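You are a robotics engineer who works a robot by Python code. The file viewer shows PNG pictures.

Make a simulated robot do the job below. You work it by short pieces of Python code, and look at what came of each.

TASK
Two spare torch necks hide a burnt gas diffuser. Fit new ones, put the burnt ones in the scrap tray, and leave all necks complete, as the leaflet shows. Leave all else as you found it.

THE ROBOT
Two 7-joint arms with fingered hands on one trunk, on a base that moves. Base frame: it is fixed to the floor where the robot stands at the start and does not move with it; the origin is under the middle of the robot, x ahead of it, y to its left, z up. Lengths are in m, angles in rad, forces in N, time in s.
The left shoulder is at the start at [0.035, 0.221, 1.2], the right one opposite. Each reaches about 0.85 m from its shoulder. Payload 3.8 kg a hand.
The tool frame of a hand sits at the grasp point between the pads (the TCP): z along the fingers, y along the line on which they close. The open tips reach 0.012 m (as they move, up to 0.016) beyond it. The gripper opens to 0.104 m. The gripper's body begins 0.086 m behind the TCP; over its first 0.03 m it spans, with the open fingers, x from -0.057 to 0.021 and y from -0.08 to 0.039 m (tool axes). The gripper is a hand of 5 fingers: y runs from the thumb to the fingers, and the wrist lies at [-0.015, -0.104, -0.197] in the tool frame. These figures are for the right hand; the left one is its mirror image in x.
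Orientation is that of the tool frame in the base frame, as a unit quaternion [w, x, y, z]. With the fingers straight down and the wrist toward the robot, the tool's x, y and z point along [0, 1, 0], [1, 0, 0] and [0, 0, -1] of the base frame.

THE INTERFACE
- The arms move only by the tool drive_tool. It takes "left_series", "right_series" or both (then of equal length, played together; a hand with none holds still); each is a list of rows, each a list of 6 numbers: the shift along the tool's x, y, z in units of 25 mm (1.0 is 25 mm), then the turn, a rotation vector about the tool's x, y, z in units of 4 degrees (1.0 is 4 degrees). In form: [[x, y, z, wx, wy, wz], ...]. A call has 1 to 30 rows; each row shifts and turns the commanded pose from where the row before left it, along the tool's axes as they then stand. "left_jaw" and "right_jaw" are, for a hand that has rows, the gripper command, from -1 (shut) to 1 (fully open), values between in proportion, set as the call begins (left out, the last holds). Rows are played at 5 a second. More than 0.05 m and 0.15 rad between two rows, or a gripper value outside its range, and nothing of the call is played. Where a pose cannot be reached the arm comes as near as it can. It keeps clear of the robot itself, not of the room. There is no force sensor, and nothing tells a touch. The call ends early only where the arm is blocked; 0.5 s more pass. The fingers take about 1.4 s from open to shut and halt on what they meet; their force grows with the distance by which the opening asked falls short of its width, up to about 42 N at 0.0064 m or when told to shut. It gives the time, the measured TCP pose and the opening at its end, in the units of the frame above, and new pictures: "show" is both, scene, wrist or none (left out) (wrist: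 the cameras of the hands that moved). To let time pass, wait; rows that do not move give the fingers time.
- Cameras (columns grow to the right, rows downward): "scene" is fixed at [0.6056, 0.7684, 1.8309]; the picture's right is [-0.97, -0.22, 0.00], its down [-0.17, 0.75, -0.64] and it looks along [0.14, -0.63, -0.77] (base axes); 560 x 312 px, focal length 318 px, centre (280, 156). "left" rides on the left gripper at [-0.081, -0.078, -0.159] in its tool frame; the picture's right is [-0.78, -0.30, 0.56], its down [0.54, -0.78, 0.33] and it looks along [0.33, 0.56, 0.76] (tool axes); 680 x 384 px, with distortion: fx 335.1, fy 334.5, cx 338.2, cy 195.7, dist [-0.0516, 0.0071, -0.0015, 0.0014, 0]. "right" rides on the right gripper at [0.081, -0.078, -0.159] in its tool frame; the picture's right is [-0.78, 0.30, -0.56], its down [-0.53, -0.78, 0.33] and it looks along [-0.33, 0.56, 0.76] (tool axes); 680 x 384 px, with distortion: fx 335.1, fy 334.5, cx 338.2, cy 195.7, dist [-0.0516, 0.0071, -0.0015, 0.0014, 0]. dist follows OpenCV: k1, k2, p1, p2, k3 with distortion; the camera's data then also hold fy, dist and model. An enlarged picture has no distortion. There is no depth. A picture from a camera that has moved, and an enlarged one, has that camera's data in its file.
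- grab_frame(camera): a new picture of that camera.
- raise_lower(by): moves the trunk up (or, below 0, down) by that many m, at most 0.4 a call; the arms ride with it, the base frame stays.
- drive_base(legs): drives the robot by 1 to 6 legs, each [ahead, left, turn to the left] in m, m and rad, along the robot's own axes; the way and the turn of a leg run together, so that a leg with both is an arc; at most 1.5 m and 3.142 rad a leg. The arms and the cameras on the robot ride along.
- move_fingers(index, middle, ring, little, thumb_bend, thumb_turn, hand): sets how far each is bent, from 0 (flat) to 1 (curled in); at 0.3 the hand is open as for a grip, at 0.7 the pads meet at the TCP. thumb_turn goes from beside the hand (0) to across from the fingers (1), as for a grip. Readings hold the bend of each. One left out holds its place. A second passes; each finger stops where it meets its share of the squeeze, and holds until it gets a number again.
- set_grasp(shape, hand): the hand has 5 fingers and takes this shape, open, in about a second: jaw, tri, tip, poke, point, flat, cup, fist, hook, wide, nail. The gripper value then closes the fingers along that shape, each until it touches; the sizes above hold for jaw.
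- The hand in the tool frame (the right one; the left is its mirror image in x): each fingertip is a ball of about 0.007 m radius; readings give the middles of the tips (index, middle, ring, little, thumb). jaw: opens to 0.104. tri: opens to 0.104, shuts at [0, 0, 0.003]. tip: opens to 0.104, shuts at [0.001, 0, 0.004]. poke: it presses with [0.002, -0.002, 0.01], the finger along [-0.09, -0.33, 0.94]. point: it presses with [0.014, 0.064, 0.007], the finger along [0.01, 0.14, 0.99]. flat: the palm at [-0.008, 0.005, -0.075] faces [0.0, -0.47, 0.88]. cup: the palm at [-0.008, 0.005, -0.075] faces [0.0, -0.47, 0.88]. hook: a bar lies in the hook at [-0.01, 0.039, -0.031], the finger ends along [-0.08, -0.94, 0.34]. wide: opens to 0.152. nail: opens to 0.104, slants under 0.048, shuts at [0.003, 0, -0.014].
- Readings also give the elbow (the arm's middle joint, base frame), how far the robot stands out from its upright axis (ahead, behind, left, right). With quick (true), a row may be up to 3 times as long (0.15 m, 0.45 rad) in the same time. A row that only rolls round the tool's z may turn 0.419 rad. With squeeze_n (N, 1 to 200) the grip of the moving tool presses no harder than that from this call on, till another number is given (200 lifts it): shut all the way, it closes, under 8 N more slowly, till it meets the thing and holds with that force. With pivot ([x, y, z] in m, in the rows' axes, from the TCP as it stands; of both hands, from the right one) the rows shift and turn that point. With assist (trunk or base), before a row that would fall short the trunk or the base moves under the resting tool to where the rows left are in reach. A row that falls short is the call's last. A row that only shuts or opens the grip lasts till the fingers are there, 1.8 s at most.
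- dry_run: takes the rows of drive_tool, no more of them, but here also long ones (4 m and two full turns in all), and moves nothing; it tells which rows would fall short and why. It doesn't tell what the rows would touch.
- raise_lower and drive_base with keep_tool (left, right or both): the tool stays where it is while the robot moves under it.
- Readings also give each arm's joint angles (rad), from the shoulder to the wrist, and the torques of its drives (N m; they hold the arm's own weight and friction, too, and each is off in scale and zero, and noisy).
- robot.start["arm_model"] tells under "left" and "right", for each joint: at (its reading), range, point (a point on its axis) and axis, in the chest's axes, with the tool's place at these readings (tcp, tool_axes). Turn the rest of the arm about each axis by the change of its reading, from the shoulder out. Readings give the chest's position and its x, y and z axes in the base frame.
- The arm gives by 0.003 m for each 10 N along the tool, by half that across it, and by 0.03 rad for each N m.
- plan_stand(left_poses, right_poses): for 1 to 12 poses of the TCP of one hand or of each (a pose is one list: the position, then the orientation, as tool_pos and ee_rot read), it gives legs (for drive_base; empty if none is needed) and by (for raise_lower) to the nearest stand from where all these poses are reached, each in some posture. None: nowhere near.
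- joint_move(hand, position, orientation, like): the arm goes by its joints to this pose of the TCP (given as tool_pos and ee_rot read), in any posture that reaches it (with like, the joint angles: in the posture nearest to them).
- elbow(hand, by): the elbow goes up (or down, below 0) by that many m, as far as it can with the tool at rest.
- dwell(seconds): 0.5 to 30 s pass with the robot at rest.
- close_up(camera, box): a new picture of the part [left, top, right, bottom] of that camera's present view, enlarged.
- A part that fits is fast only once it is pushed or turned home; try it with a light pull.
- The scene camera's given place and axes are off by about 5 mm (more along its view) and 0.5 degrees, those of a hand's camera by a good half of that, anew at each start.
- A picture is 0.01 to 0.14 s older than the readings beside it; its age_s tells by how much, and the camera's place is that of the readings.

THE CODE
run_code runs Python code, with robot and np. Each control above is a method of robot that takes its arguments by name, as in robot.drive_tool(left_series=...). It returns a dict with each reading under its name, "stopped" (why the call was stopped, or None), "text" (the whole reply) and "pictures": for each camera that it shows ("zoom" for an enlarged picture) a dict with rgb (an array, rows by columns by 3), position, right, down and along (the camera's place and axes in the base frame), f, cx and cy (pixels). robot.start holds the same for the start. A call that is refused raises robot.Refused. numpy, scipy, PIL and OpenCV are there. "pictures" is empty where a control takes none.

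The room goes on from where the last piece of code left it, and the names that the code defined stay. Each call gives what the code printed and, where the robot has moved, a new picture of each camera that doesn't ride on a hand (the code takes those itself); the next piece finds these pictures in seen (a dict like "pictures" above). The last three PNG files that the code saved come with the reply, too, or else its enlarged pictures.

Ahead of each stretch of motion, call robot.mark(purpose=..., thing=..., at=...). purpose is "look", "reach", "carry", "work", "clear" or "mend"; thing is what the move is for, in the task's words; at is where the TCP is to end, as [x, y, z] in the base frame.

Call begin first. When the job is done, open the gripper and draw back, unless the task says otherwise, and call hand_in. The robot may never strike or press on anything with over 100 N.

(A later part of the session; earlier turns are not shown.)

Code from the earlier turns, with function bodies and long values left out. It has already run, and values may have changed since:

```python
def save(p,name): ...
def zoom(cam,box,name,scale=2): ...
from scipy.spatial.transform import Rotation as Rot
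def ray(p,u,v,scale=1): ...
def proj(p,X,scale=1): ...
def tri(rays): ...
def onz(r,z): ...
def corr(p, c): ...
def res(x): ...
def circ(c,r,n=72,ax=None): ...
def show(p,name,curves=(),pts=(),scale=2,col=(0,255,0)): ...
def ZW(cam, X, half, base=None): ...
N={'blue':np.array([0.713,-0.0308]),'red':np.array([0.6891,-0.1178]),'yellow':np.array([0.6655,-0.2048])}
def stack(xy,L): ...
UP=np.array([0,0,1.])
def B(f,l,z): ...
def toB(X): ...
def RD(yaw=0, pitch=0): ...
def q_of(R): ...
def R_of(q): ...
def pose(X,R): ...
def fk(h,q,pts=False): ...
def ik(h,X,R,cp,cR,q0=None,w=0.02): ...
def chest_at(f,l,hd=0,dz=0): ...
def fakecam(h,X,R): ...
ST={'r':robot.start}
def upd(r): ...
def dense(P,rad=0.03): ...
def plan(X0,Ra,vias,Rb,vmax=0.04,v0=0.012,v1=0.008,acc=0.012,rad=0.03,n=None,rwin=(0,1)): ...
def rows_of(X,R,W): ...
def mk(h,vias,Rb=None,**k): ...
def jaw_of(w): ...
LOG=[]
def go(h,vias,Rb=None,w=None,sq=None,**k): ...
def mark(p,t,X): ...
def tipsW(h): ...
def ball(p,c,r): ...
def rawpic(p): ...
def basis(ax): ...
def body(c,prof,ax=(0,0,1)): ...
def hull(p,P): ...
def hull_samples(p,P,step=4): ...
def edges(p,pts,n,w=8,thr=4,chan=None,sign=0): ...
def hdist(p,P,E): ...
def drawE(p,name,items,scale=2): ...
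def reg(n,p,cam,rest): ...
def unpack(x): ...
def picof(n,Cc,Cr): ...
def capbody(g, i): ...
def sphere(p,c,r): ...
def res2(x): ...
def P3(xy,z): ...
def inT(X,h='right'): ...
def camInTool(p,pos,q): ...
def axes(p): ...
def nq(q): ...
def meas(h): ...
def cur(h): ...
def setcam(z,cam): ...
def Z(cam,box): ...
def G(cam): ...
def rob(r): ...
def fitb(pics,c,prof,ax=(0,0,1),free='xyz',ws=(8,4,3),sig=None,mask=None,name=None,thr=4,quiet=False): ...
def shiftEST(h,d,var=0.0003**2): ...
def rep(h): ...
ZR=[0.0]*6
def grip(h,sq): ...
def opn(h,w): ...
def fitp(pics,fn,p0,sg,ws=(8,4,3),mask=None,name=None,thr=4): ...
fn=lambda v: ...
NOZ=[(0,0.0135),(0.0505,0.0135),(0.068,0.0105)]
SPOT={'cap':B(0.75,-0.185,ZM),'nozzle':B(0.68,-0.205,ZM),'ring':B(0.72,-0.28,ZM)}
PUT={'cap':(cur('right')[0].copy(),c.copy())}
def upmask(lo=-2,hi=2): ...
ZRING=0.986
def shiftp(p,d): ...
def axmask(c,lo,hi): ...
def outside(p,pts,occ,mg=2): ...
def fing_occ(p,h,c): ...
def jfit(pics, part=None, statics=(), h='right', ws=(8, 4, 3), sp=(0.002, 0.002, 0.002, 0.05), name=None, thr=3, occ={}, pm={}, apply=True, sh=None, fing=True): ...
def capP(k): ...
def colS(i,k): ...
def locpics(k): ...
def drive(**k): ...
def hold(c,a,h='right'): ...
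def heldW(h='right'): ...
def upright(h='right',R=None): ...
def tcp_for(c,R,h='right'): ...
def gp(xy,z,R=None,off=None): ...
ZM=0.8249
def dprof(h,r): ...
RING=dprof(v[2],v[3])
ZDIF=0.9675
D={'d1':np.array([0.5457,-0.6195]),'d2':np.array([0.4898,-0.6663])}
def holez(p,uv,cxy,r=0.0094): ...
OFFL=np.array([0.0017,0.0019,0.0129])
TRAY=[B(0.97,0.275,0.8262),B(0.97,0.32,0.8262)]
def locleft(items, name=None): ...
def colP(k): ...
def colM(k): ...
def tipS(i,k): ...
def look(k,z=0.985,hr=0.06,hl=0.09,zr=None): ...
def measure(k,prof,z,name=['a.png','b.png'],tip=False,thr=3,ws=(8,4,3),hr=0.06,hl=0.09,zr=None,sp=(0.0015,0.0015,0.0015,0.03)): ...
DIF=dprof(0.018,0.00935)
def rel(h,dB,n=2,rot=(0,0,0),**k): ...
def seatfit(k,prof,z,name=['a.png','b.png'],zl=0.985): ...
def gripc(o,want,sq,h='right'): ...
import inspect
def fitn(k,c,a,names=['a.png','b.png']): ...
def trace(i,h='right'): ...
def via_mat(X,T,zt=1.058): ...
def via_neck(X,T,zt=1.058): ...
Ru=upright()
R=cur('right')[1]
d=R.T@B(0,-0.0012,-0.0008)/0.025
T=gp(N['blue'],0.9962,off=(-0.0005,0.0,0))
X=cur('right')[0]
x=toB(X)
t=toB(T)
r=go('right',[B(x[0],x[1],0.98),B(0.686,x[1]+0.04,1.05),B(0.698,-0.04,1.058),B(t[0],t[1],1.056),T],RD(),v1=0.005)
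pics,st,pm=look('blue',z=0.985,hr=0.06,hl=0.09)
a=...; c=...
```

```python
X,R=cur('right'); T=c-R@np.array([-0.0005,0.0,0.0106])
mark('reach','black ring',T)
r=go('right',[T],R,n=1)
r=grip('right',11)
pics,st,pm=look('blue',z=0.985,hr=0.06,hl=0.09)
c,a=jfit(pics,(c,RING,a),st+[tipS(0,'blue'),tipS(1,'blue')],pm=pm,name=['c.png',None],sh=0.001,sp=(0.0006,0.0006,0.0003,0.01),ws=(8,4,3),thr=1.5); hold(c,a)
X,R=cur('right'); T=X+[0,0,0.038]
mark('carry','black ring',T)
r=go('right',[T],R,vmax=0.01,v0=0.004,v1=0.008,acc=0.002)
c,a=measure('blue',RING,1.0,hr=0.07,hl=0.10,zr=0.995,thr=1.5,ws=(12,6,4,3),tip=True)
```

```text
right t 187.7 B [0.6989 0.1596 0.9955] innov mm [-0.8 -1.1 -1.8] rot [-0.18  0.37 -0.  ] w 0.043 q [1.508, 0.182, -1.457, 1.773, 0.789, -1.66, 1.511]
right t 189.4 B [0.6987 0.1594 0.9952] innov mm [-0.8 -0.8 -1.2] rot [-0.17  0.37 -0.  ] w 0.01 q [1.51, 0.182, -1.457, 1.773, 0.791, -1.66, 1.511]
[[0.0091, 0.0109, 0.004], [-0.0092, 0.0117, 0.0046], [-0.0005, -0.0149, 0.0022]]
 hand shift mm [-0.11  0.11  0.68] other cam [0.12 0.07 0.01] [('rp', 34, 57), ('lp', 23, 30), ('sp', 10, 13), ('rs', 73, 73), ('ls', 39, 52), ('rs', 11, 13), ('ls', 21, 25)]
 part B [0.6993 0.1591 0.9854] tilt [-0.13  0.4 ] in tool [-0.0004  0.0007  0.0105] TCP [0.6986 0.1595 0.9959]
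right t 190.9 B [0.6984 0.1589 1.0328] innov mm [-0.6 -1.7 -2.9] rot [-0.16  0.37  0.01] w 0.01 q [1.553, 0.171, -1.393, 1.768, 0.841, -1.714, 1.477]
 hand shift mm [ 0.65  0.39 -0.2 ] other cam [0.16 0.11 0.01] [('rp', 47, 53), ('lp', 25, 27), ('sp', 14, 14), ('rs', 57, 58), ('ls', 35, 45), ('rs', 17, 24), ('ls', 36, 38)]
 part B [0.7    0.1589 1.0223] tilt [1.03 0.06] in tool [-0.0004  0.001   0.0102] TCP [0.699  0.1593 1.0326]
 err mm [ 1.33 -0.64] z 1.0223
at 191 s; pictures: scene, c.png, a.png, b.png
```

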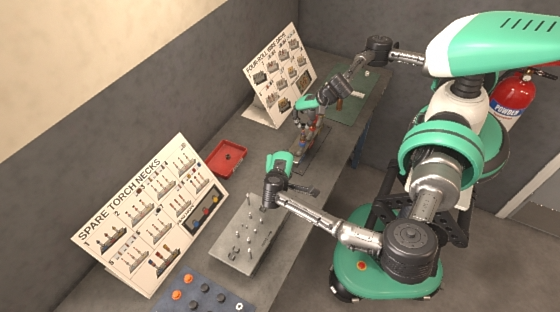

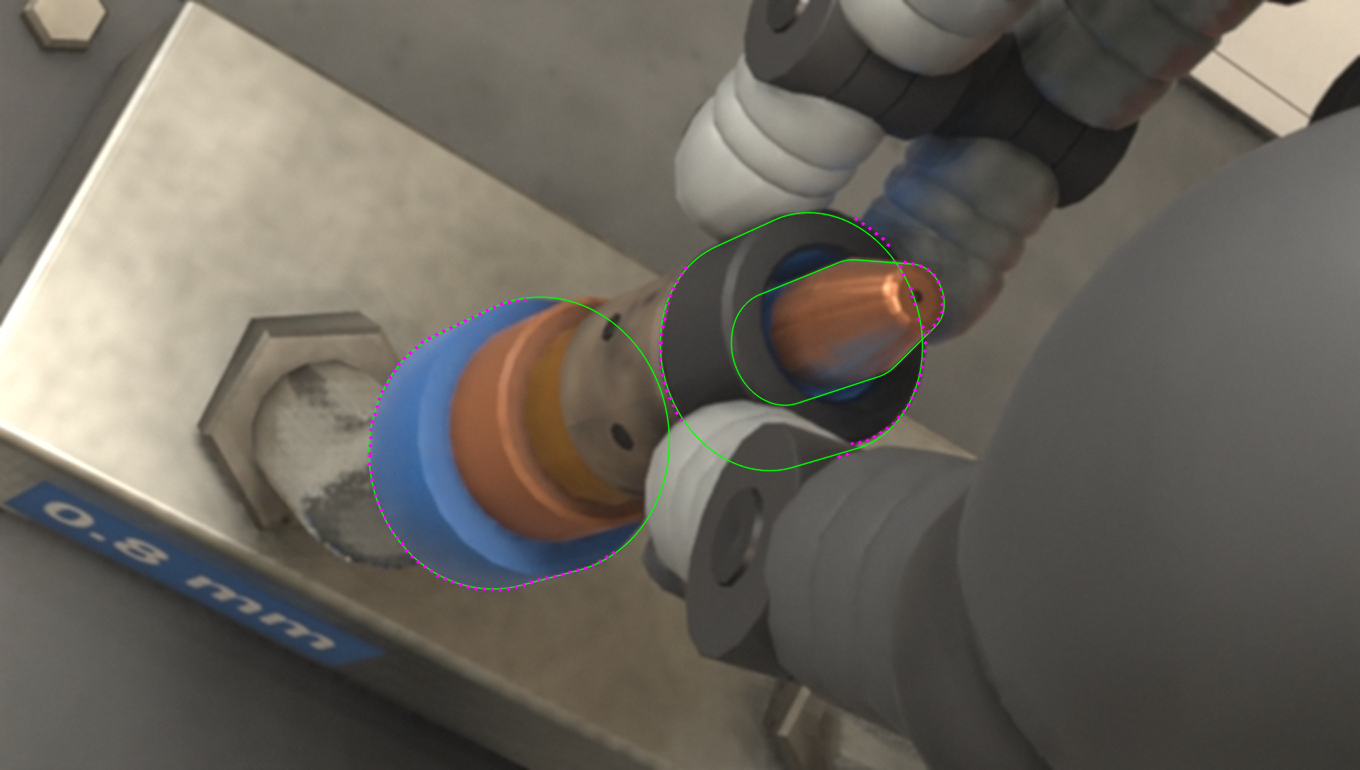

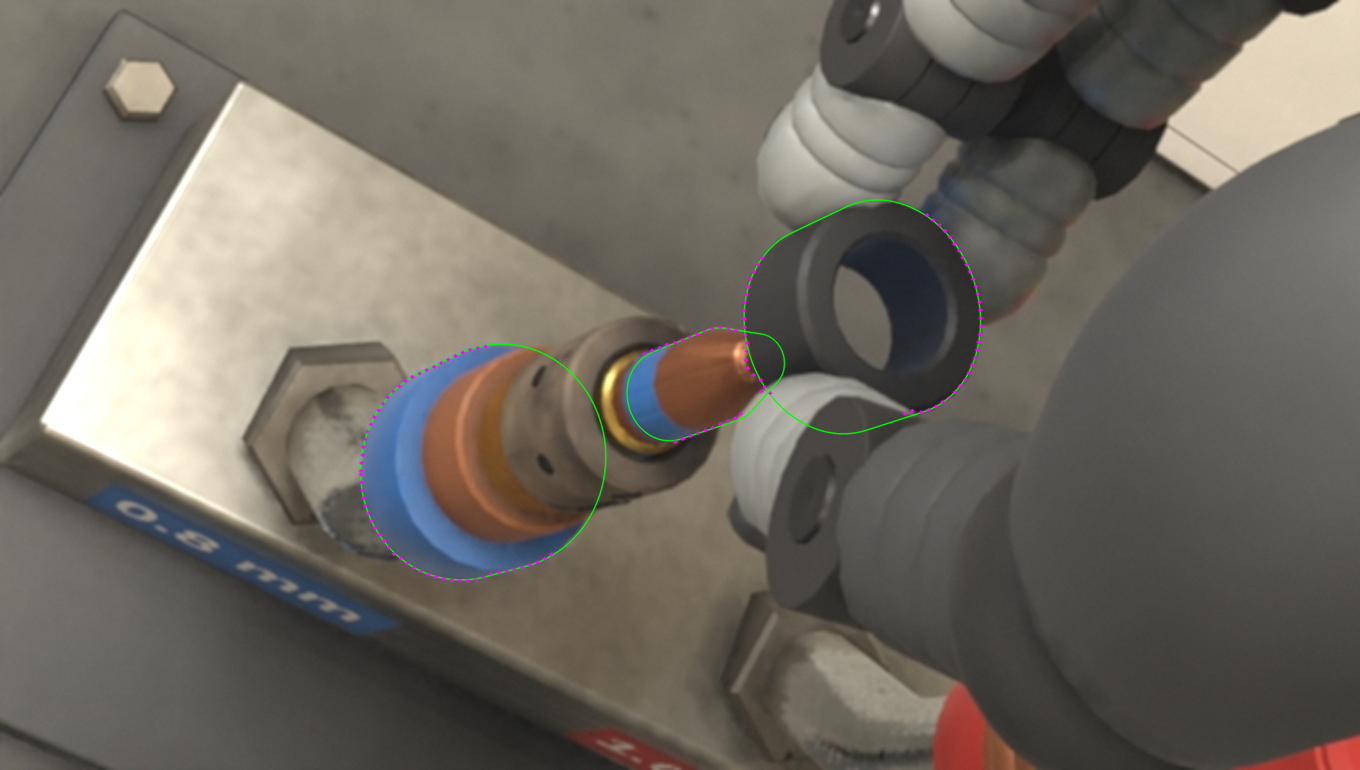

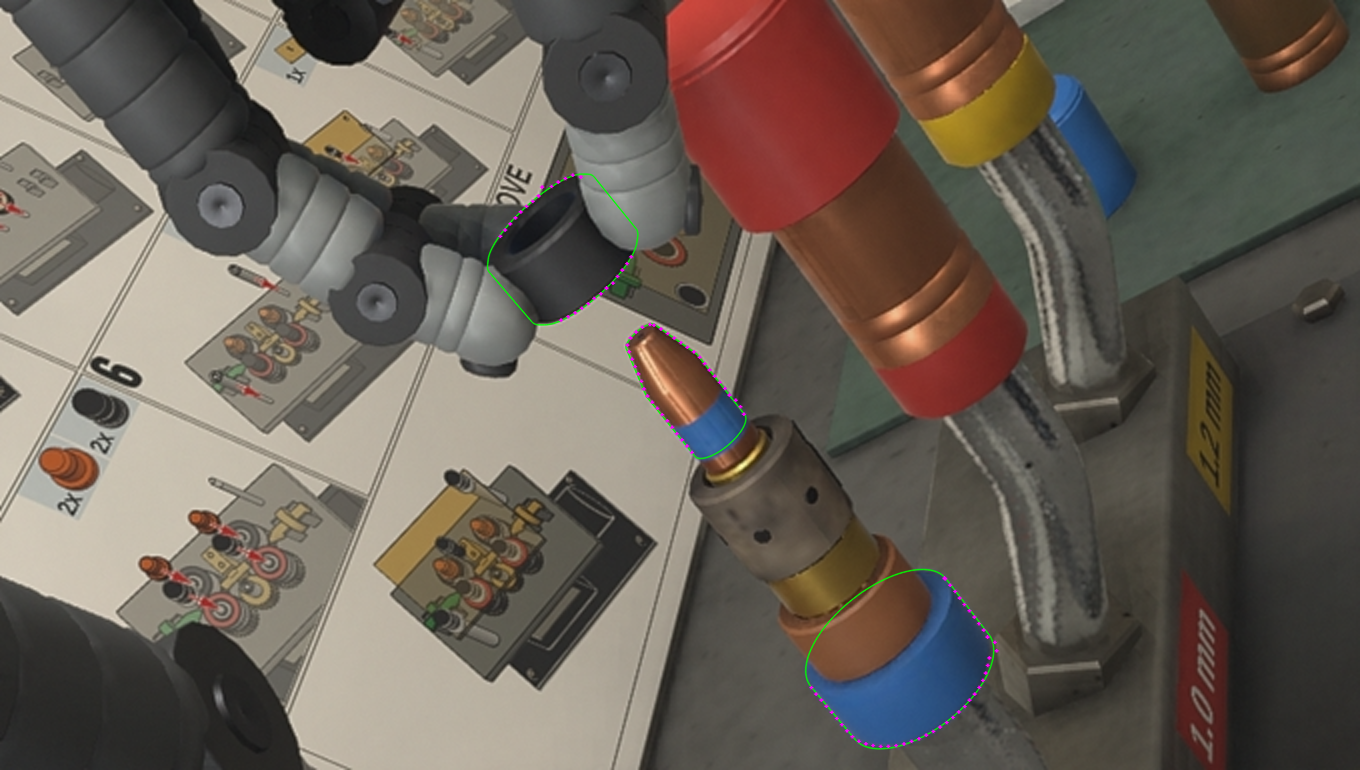

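```python
for i in range(1,25):
    k=LOG[i][0]
    print(i,round(LOG[i][1],1),{kk:(v if not kk.endswith('series') else len(v)) for kk,v in k.items()},'L',toB(np.array(LOG[i][2])).round(3),'R',toB(np.array(LOG[i][4])).round(3))
for i in range(9,22):
    k=LOG[i][0]
    for h in ('left','right'):
        if h+'_series' in k and len(k[h+'_series'])>8: print(i,h,trace(i,h)[::2])
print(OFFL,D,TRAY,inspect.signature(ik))
```

```text
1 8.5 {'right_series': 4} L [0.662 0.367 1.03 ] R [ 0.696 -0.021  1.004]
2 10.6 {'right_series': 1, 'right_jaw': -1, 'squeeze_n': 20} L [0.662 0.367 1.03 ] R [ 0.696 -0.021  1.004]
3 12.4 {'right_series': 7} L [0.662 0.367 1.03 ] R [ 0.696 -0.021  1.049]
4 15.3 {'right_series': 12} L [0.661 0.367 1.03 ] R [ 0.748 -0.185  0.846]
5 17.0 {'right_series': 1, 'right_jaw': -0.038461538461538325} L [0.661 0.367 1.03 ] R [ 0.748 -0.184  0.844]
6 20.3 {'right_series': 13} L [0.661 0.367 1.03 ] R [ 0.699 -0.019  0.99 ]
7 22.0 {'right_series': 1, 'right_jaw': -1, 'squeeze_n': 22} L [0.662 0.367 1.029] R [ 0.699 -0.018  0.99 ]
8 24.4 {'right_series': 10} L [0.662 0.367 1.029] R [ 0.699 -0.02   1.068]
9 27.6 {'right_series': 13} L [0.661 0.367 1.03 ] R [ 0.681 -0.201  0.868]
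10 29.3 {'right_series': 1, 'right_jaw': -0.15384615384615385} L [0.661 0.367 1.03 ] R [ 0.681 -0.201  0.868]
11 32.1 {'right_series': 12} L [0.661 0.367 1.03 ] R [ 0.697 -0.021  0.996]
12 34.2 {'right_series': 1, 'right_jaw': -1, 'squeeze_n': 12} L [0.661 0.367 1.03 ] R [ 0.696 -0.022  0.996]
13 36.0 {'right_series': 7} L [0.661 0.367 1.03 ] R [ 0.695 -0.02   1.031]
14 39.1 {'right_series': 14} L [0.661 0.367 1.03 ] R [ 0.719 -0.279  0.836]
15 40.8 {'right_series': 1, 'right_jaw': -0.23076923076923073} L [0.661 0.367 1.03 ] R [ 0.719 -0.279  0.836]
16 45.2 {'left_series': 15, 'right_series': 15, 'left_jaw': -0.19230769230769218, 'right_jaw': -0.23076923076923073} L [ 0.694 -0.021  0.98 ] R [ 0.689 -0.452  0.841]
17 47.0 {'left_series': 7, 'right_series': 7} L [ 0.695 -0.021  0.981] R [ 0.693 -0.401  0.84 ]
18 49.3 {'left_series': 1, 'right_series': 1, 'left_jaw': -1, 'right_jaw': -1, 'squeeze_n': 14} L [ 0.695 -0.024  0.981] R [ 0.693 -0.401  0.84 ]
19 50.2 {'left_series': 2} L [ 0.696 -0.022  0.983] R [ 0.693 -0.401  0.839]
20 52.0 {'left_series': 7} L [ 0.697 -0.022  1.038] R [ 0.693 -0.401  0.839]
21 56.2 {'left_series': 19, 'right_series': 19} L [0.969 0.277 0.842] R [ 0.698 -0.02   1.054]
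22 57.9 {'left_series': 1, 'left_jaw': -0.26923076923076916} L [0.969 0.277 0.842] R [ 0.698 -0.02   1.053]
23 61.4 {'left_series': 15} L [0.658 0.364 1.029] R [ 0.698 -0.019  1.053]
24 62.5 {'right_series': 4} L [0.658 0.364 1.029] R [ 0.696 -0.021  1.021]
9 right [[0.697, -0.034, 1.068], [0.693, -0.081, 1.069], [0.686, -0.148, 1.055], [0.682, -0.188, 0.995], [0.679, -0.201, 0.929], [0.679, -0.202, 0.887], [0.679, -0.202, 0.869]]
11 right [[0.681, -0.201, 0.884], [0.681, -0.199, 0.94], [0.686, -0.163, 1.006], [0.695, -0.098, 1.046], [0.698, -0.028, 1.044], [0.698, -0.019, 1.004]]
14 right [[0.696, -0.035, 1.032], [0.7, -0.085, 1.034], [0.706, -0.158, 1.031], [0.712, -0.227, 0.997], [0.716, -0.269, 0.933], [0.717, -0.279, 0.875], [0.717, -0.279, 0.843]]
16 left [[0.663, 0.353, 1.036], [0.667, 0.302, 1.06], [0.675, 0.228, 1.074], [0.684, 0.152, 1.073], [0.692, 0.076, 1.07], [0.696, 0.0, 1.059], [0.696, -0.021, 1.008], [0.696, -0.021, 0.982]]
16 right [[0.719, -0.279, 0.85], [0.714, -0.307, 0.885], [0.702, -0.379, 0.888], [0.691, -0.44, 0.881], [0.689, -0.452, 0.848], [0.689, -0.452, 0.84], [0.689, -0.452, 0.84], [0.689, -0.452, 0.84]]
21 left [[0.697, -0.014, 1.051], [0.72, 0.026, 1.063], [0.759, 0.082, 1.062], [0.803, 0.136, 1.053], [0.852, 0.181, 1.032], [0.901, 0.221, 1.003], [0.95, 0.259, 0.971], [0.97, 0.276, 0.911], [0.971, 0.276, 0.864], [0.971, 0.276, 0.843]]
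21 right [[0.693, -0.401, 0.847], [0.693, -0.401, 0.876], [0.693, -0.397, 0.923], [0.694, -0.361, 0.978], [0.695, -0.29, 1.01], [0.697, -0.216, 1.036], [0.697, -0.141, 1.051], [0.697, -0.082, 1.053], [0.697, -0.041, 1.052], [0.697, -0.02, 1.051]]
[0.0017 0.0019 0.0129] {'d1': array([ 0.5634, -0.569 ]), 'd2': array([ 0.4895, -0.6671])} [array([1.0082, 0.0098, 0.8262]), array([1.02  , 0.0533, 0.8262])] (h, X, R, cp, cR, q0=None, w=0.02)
at 191 s; pictures: none, as the robot has not moved
```

```python
print({k:v for k,v in ST['r'].items() if not k.startswith('right') and not k.startswith('left') and k not in('text','pictures')})
print([ (j['range']) for j in robot.start['arm_model']['right']['joints']] if 'joints' in robot.start['arm_model']['right'] else robot.start['arm_model']['right'])
p=ZW('scene',P3(D['d2'],ZM),0.3)
show(p,'a.png',curves=[np.array([B(f,-0.61,0.8229) for f in np.linspace(0.55,0.95,5)])],pts=[P3(D['d2'],ZM)])
```

```text
{'stopped': None, 'time': 190.9, 'trunk travel left (down, up)': [-0.275, 0.181], 'robot x, y, heading': [0.2486, -0.0064, -0.269], 'stands out': [0.511, 0.392, 0.573, 0.316], 'chest position': [0.2442, -0.0032, 1.2018], 'chest axes': [[0.9612, -0.2612, -0.0891], [0.2622, 0.965, -0.0002], [0.086, -0.0232, 0.996]]}
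{'at': [0.08849, 0.86045, 0.88436, 2.07729, 1.11806, -1.90642, -0.07767], 'range': [[-1.15192, 2.96706], [-0.40143, 2.56563], [-2.56563, 2.56563], [0.03491, 2.51327], [-2.86234, 2.86234], [-2.00713, 2.00713], [-3.00197, 3.00197]], 'point': [[0.0397, -0.1519, 0.0003], [0.0397, -0.2209, 0.0003], [0.0448, -0.2874, -0.0566], [0.0737, -0.4573, -0.1704], [0.1338, -0.4918, -0.0862], [0.2405, -0.5081, 0.1089], [0.2774, -0.5081, 0.0681]], 'axis': [[0.0, -1.0, 0.0001], [-0.9961, 0.0, -0.0886], [0.0578, -0.7582, -0.6494], [-0.813, -0.4132, 0.4102], [0.4786, -0.0732, 0.875], [-0.0575, -0.997, -0.052], [0.6697, 0.0001, -0.7427]], 'slides': [False, False, False, False, False, False, False], 'tcp': [0.3619, -0.4931, -0.0784], 'tool_axes': [[-0.0001, 1.0, 0.0], [0.9961, 0.0001, 0.0879], [0.0879, 0.0, -0.9961]]}
at 191 s; pictures: a.png
```

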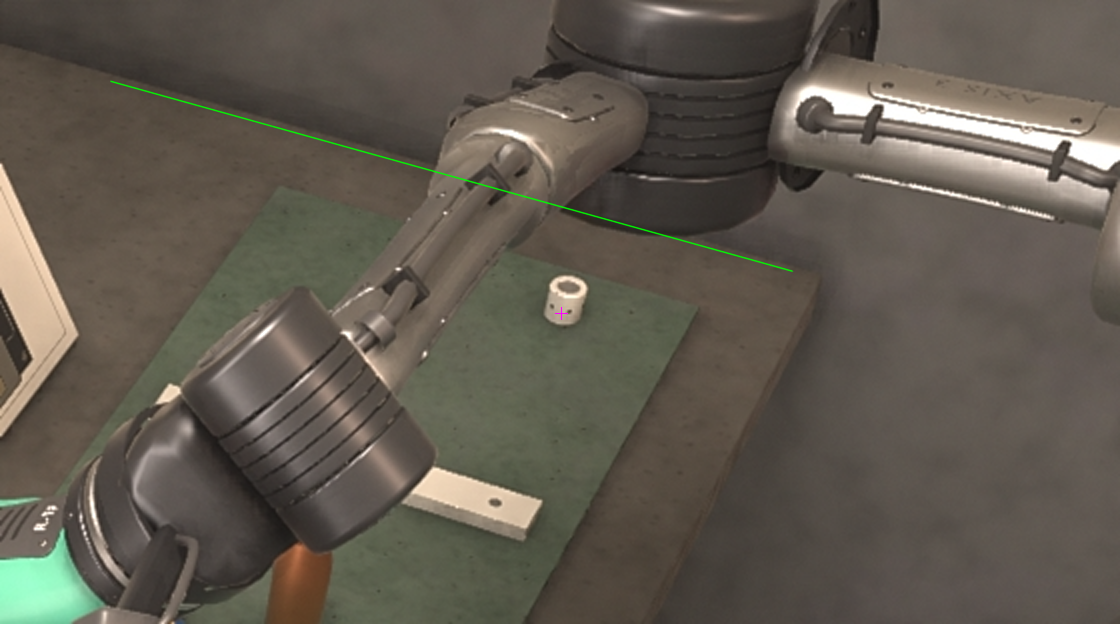

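```python
X,R=cur('right'); Ru=upright()
Tr=tcp_for(P3(SPOT['ring'],ZM+0.0025),Ru); x=toB(X); t=toB(Tr)
rr=mk('right',[B(x[0],x[1]-0.012,1.056),B(0.706,-0.10,1.05),B(0.716,t[1]+0.025,1.0),B(t[0],t[1],0.92),Tr],Ru,v0=0.01,v1=0.004,acc=0.01,rad=0.03)
RL=RD(-20,0); Tl=P3(N['blue'],ZDIF+0.001)-RL@OFFL; tl=toB(Tl)
rl=mk('left',[B(0.68,0.27,1.06),B(tl[0],tl[1],1.055),Tl],RL,v0=0.01,v1=0.005,acc=0.01,rad=0.03,rwin=(0,0.62))
print(len(rr),len(rl))
rl=[ZR]*(len(rr)-len(rl))+rl
print(robot.dry_run(right_series=rr,left_series=rl)['text'][:300])
```

```text
18 14
every row is in reach
left fingertips at the last pose, as now bent (base frame): [[0.729, -0.053, 0.979], [0.74, -0.038, 0.979], [0.722, -0.006, 1.039], [0.728, 0.003, 1.045], [0.691, -0.015, 0.98]]
right fingertips at the last pose, as now bent (base frame): [[0.633, -0.455, 0.835], [0.628, -0.472
at 191 s; pictures: scene
```

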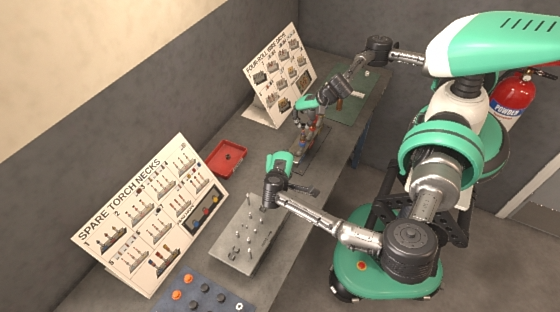

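```python
mark('carry','black ring',Tr)
r=drive(right_series=rr,left_series=rl,left_jaw=jaw_of(0.042))
c,a=heldW()
pics=[ZW('right',c+[0,0,0.005],0.05),ZW('scene',c+[0,0,0.005],0.12)]
cR,aR=jfit(pics,(c,RING,a),[],sp=(0.0005,0.0005,0.0005,0.02),sh=0.0015,name=['a.png','c.png'],ws=(8,4,3),thr=1.5,apply=False)
pl=[ZW('left',P3(N['blue'],0.97),0.06),ZW('scene',P3(N['blue'],0.97),0.15)]
cL,aL=jfit(pl,(P3(N['blue'],ZDIF),DIF,UP),[colS(0,'blue'),tipS(0,'blue')],h='left',sh=0.002,sp=(0.0004,0.0004,0.0003,0.005),name=['b.png',None],ws=(16,8,4,3))
```

```text
left t 195.7 B [0.6966 0.1576 0.9825] innov mm [ 0.4 -1.6  1.7] rot [ 0.12  0.29 20.37] w 0.042 q [-0.693, 2.478, 0.661, 2.194, 1.141, -0.646, 1.34]
!! large deviation right [-0.001  -0.0009  0.0038]
right t 195.7 B [ 0.7181 -0.2807  0.8414] innov mm [-0.7 -1.1  3.8] rot [-0.98  0.32 -0.07] w 0.0113 q [1.049, 1.403, -1.407, 1.955, 0.75, -0.707, 0.93]
 hand shift mm [-0.45 -0.36 -0.85] other cam [0. 0. 0.] [('rp', 48, 61), ('sp', 14, 17)]
 part B [ 0.7189 -0.2809  0.831 ] tilt [0.21 0.45] in tool [-0.0003  0.0006  0.0104] TCP [ 0.7181 -0.2807  0.8414]
 hand shift mm [-1.11 -1.05  0.92] other cam [0. 0. 0.] [('lp', 51, 88), ('sp', 30, 33), ('ls', 72, 72), ('ls', 40, 43)]
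 part B [0.6984 0.1593 0.9673] tilt [ 0.11 -0.11] in tool [0.0036 0.0017 0.0161] TCP [0.6955 0.1565 0.9835]
at 196 s; pictures: scene, a.png, c.png, b.png
```

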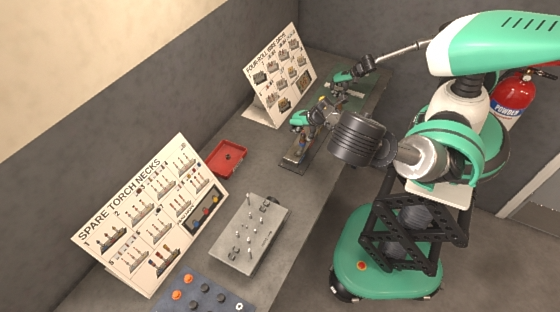

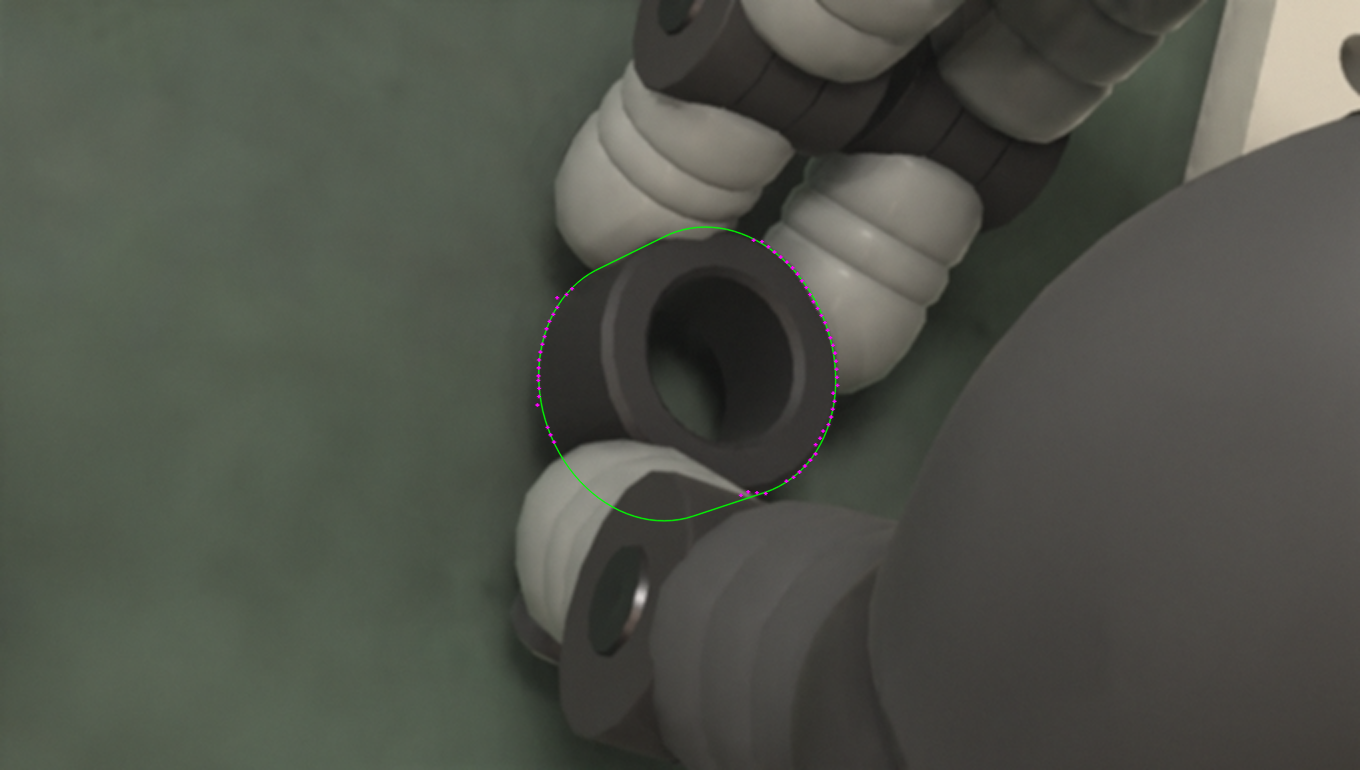

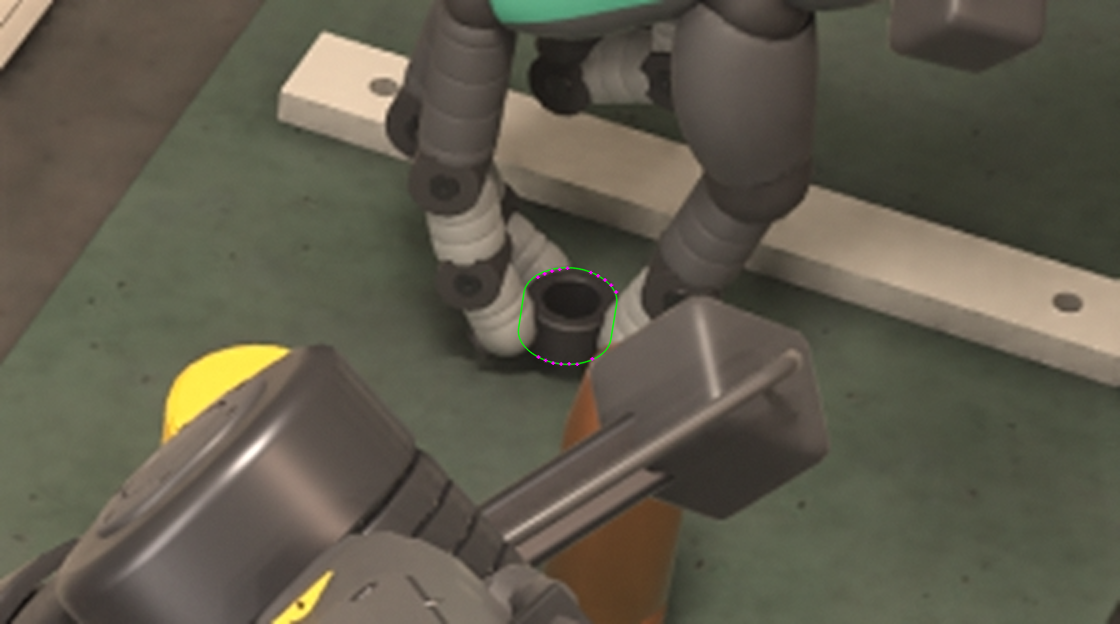

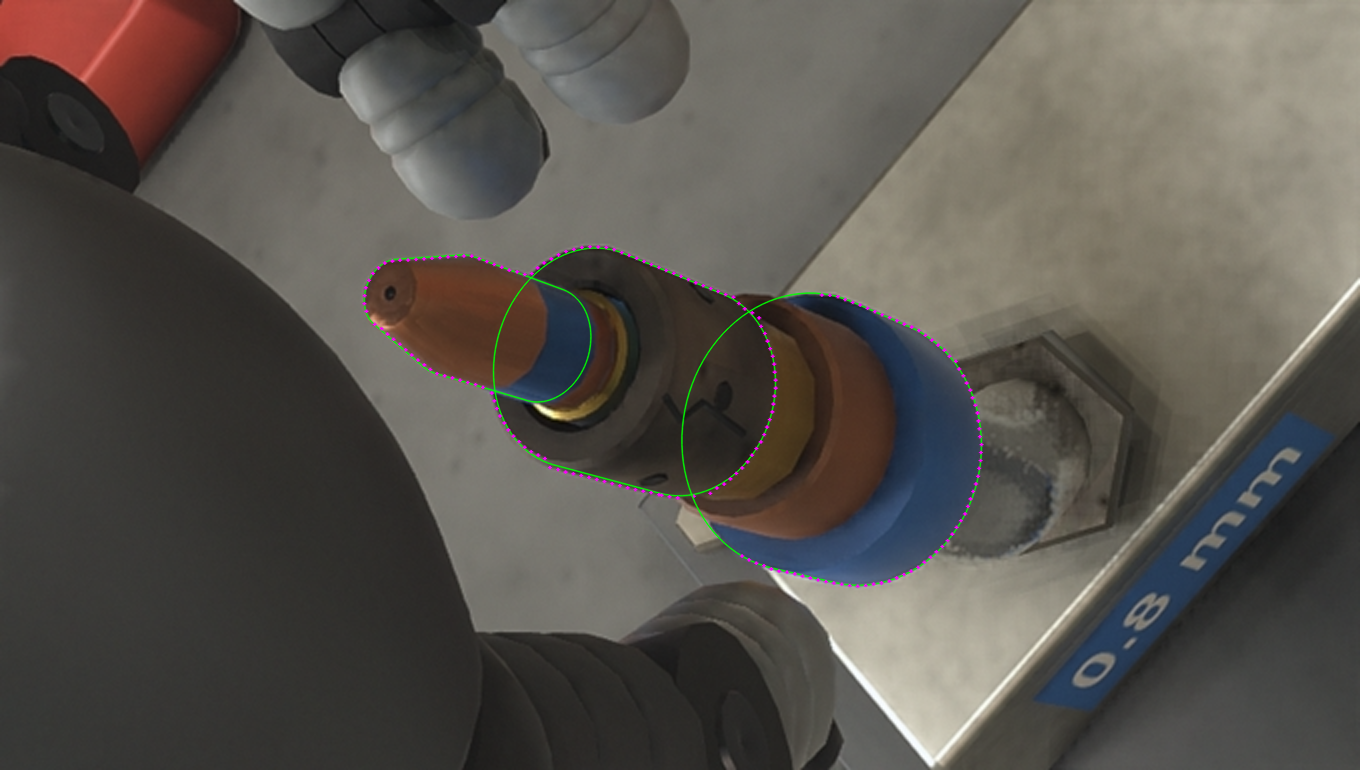

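```python
Xl,Rl=cur('left'); Tl=cL-Rl@OFFL
X,R=cur('right'); Tr=P3(X,X[2]-0.0044)
mark('carry','black ring',Tr)
r=drive(left_series=mk('left',[Tl],Rl,n=2),right_series=mk('right',[Tr],R,n=2))
mark('reach','burnt diffuser',Tl)
r=drive(left_series=[ZR],right_series=[ZR],left_jaw=-1,right_jaw=jaw_of(0.042),squeeze_n=14)
print(np.array(r['left_fingertips'])[[0,1,4]].tolist())
pics=[ZW('right',P3(cR,ZM+0.005),0.05),ZW('scene',P3(cR,ZM+0.005),0.12)]
cR,aR=jfit(pics,(P3(cR,ZM),RING,UP),[],sp=(0.0015,0.0015,0.0001,0.002),sh=0.001,name=['a.png',None],ws=(12,8,4,3),thr=1.5,apply=True)
PUT['ring']=(cur('right')[0].copy(),cR.copy())
pl=[ZW('left',P3(N['blue'],0.97),0.06),ZW('scene',P3(N['blue'],0.97),0.15)]
cL,aL=jfit(pl,(cL,DIF,UP),[colS(0,'blue'),tipS(0,'blue')],h='left',sh=0.001,sp=(0.0004,0.0004,0.0003,0.01),name=['b.png',None],ws=(10,6,4,3)); hold(cL,aL,'left')
```

```text
left t 196.6 B [0.6963 0.1587 0.9803] innov mm [1.2 1.5 0.4] rot [ 0.11  0.31 20.4 ] w 0.042 q [-0.749, 2.424, 0.716, 2.192, 1.126, -0.695, 1.3]
right t 196.6 B [ 0.7181 -0.2814  0.8369] innov mm [ 0.1 -1.2 -0.2] rot [-0.98  0.32 -0.06] w 0.0111 q [1.044, 1.396, -1.41, 1.946, 0.742, -0.7, 0.934]
left t 199.2 B [0.6966 0.1591 0.9802] innov mm [ 0.9  1.3 -0.4] rot [ 0.13  0.33 20.4 ] w 0.0105 q [-0.75, 2.424, 0.714, 2.192, 1.126, -0.695, 1.3]
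right t 199.2 B [ 0.7183 -0.2814  0.8367] innov mm [ 0.4  0.  -0.4] rot [-0.96  0.33 -0.04] w 0.0416 q [1.044, 1.396, -1.408, 1.946, 0.744, -0.702, 0.932]
[[-0.0088, 0.0125, 0.0038], [0.0088, 0.01, 0.0033], [0.0, -0.0142, 0.0018]]
 hand shift mm [ 0.38  0.47 -0.29] other cam [0. 0. 0.] [('rp', 26, 57), ('sp', 6, 31)]
 part B [ 0.7189 -0.28    0.8249] tilt [-0.   -0.01] in tool [0.0009 0.     0.0116] TCP [ 0.7187 -0.2809  0.8364]
 hand shift mm [0.22 0.47 0.18] other cam [0. 0. 0.] [('lp', 29, 48), ('sp', 6, 15), ('ls', 65, 71), ('ls', 37, 44)]
 part B [0.6983 0.1592 0.9674] tilt [ 0.13 -0.14] in tool [0.0002 0.0016 0.013 ] TCP [0.6968 0.1595 0.9804]
at 199 s; pictures: scene, a.png, b.png
```

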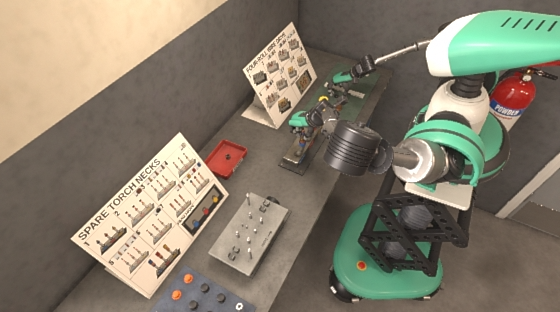

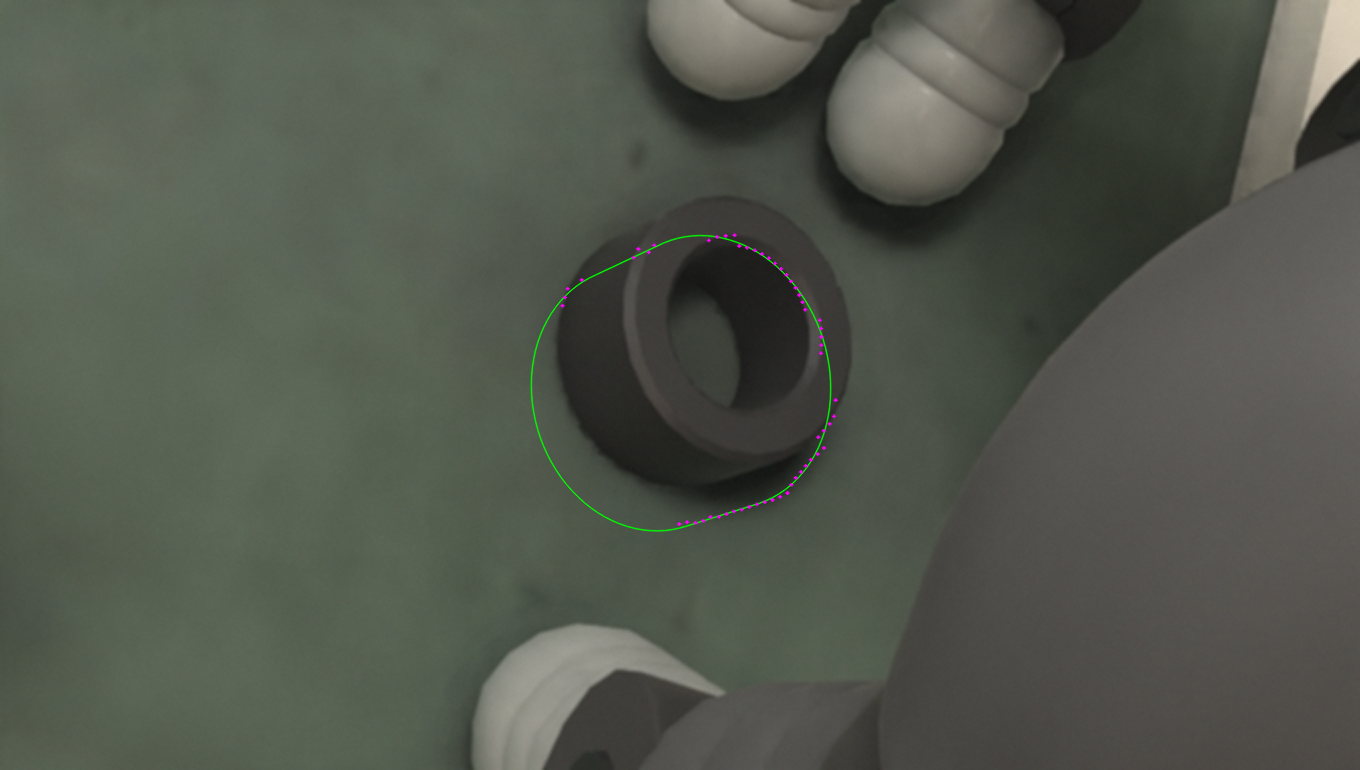

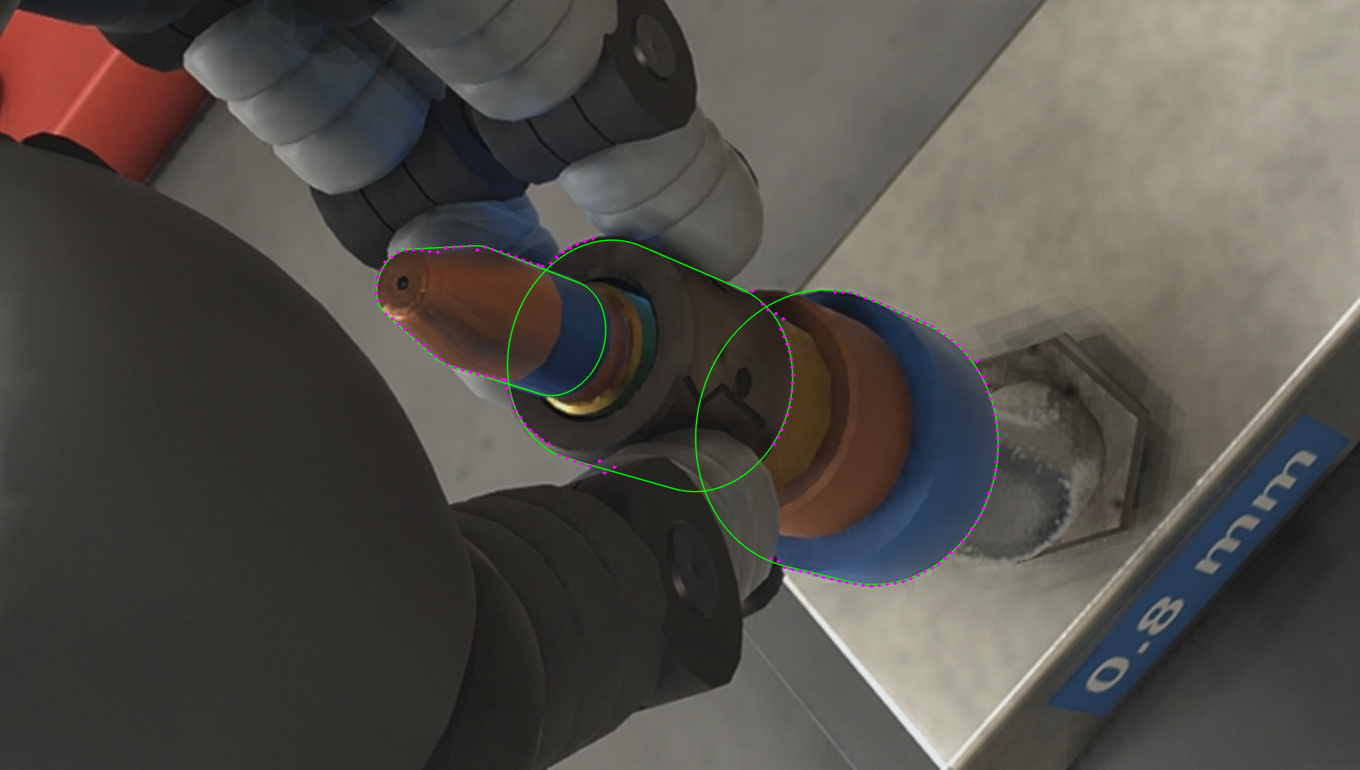

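```python
pics=[ZW('right',P3(cR,ZM+0.005),0.05)]
cR,aR=jfit(pics,(P3(cR,ZM)+B(0.002,-0.003,0),RING,UP),[],sp=(0.0015,0.0015,0.0001,0.002),sh=0.0003,name=['a.png'],ws=(10,6,4,3),thr=1.5,apply=False)
PUT['ring']=(cur('right')[0].copy(),cR.copy())
cp=np.array(ST['r']['chest position']); cA=np.array(ST['r']['chest axes']).T
def J(h,q):
    t,Rr=fk(h,q); Jm=[]
    for i in range(7):
        dq=np.array(q,float).copy(); dq[i]+=1e-5; t2,R2=fk(h,dq); Jm.append(np.r_[(t2-t)/1e-5,0.3*Rot.from_matrix(R2@Rr.T).as_rotvec()/1e-5])
    return np.array(Jm).T
def track(h,q,poses):
    q=np.array(q,float); out=[]
    for X,R in poses:
        q0=q.copy()
        for it in range(15):
            t,Rr=fk(h,q); e=np.r_[cA.T@(X-cp)-t,0.3*Rot.from_matrix((cA.T@R)@Rr.T).as_rotvec()]; Jm=J(h,q)
            q=q+Jm.T@np.linalg.solve(Jm@Jm.T+1e-5*np.eye(6),e)
        t,Rr,P=fk(h,q,True)
        out.append((toB(X).round(3).tolist(),q.round(2).tolist(),round(np.abs(q-q0).max(),2),round(np.linalg.svd(J(h,q))[1][-1],3),toB(cp+cA@P[3]).round(2).tolist()))
    return out
X,R=cur('right'); x=toB(X); d2=toB(P3(D['d2'],ZM))
for yaw in (0,-20,-35):
    T=B(d2[0],d2[1],ZM+0.05)
    ps=plan(X,R,[B(x[0],x[1],0.895),B(0.67,-0.45,0.895),T],RD(yaw),rwin=(0.15,0.9))
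    print('yaw',yaw)
    for o in track('right',ST['r']['right_joint angles'],ps): print('  ',o)
print(cp,ST['r']['trunk travel left (down, up)'])
```

```text
hand shift mm [ 0.02 -0.05  0.09] other cam [0. 0. 0.] [('rp', 22, 58)]
 part B [ 0.7205 -0.2818  0.8249] tilt [-0.01 -0.  ] in tool [-0.0009  0.0016  0.0116] TCP [ 0.7187 -0.2809  0.8364]
yaw 0
   ([0.719, -0.281, 0.853], [1.06, 1.42, -1.4, 1.98, 0.78, -0.73, 0.91], np.float64(0.04), np.float64(0.08), [0.34, -0.44, 1.16])
   ([0.718, -0.283, 0.879], [1.1, 1.46, -1.37, 2.01, 0.86, -0.77, 0.86], np.float64(0.07), np.float64(0.084), [0.33, -0.45, 1.17])
   ([0.71, -0.311, 0.895], [1.12, 1.54, -1.36, 2.02, 0.97, -0.74, 0.75], np.float64(0.11), np.float64(0.081), [0.31, -0.45, 1.19])
   ([0.7, -0.346, 0.895], [1.11, 1.61, -1.36, 1.98, 1.07, -0.67, 0.62], np.float64(0.12), np.float64(0.073), [0.3, -0.45, 1.2])
   ([0.69, -0.382, 0.895], [1.1, 1.67, -1.37, 1.93, 1.2, -0.6, 0.47], np.float64(0.15), np.float64(0.067), [0.28, -0.45, 1.21])
   ([0.679, -0.417, 0.895], [1.09, 1.72, -1.38, 1.87, 1.35, -0.56, 0.29], np.float64(0.18), np.float64(0.062), [0.27, -0.45, 1.21])
   ([0.669, -0.452, 0.892], [1.09, 1.75, -1.4, 1.79, 1.52, -0.52, 0.09], np.float64(0.2), np.float64(0.058), [0.26, -0.45, 1.22])
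   ([0.659, -0.483, 0.885], [1.08, 1.76, -1.43, 1.71, 1.68, -0.49, -0.1], np.float64(0.19), np.float64(0.055), [0.26, -0.45, 1.22])
   ([0.652, -0.503, 0.878], [1.09, 1.76, -1.46, 1.65, 1.81, -0.48, -0.24], np.float64(0.14), np.float64(0.054), [0.26, -0.45, 1.22])
   ([0.648, -0.515, 0.875], [1.1, 1.76, -1.48, 1.61, 1.87, -0.48, -0.32], np.float64(0.08), np.float64(0.054), [0.26, -0.45, 1.22])
yaw -20
   ([0.719, -0.281, 0.853], [1.06, 1.42, -1.4, 1.98, 0.78, -0.73, 0.91], np.float64(0.04), np.float64(0.08), [0.34, -0.44, 1.16])
   ([0.718, -0.283, 0.879], [1.1, 1.46, -1.37, 2.01, 0.86, -0.77, 0.86], np.float64(0.07), np.float64(0.084), [0.33, -0.45, 1.17])
   ([0.71, -0.311, 0.895], [1.12, 1.53, -1.35, 2.03, 0.92, -0.77, 0.84], np.float64(0.08), np.float64(0.084), [0.32, -0.45, 1.19])
   ([0.7, -0.346, 0.895], [1.11, 1.6, -1.36, 2.01, 0.95, -0.73, 0.82], np.float64(0.07), np.float64(0.08), [0.3, -0.45, 1.2])
   ([0.69, -0.382, 0.895], [1.1, 1.66, -1.37, 1.98, 0.99, -0.69, 0.8], np.float64(0.06), np.float64(0.076), [0.28, -0.45, 1.2])
   ([0.679, -0.417, 0.895], [1.09, 1.71, -1.38, 1.94, 1.04, -0.66, 0.77], np.float64(0.05), np.float64(0.072), [0.27, -0.45, 1.21])
   ([0.669, -0.452, 0.892], [1.08, 1.75, -1.39, 1.88, 1.09, -0.62, 0.74], np.float64(0.05), np.float64(0.068), [0.26, -0.45, 1.22])
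   ([0.659, -0.483, 0.885], [1.07, 1.77, -1.42, 1.83, 1.12, -0.58, 0.72], np.float64(0.06), np.float64(0.064), [0.26, -0.45, 1.22])
   ([0.652, -0.503, 0.878], [1.06, 1.77, -1.43, 1.77, 1.18, -0.53, 0.65], np.float64(0.07), np.float64(0.059), [0.25, -0.45, 1.22])
   ([0.648, -0.515, 0.875], [1.05, 1.78, -1.44, 1.74, 1.22, -0.5, 0.6], np.float64(0.05), np.float64(0.056), [0.25, -0.45, 1.22])
yaw -35
   ([0.719, -0.281, 0.853], [1.06, 1.42, -1.4, 1.98, 0.78, -0.73, 0.91], np.float64(0.04), np.float64(0.08), [0.34, -0.44, 1.16])
   ([0.718, -0.283, 0.879], [1.1, 1.46, -1.37, 2.01, 0.86, -0.77, 0.86], np.float64(0.07), np.float64(0.084), [0.33, -0.45, 1.17])
   ([0.71, -0.311, 0.895], [1.12, 1.53, -1.35, 2.04, 0.88, -0.8, 0.9], np.float64(0.07), np.float64(0.087), [0.32, -0.45, 1.19])
   ([0.7, -0.346, 0.895], [1.11, 1.59, -1.36, 2.03, 0.88, -0.79, 0.95], np.float64(0.06), np.float64(0.086), [0.3, -0.45, 1.19])
   ([0.69, -0.382, 0.895], [1.1, 1.65, -1.37, 2.01, 0.88, -0.78, 1.0], np.float64(0.05), np.float64(0.085), [0.29, -0.45, 1.2])
   ([0.679, -0.417, 0.895], [1.1, 1.69, -1.38, 1.97, 0.89, -0.78, 1.04], np.float64(0.05), np.float64(0.084), [0.28, -0.45, 1.21])
   ([0.669, -0.452, 0.892], [1.09, 1.72, -1.39, 1.93, 0.9, -0.77, 1.09], np.float64(0.05), np.float64(0.083), [0.27, -0.45, 1.21])
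   ([0.659, -0.483, 0.885], [1.08, 1.74, -1.41, 1.88, 0.9, -0.76, 1.14], np.float64(0.05), np.float64(0.082), [0.26, -0.45, 1.22])
   ([0.652, -0.503, 0.878], [1.07, 1.75, -1.42, 1.83, 0.92, -0.71, 1.11], np.float64(0.05), np.float64(0.077), [0.26, -0.45, 1.22])
   ([0.648, -0.515, 0.875], [1.06, 1.76, -1.43, 1.8, 0.94, -0.67, 1.08], np.float64(0.03), np.float64(0.074), [0.26, -0.45, 1.22])
[ 0.2449 -0.0045  1.2042] [-0.275, 0.181]
at 199 s; pictures: a.png
```

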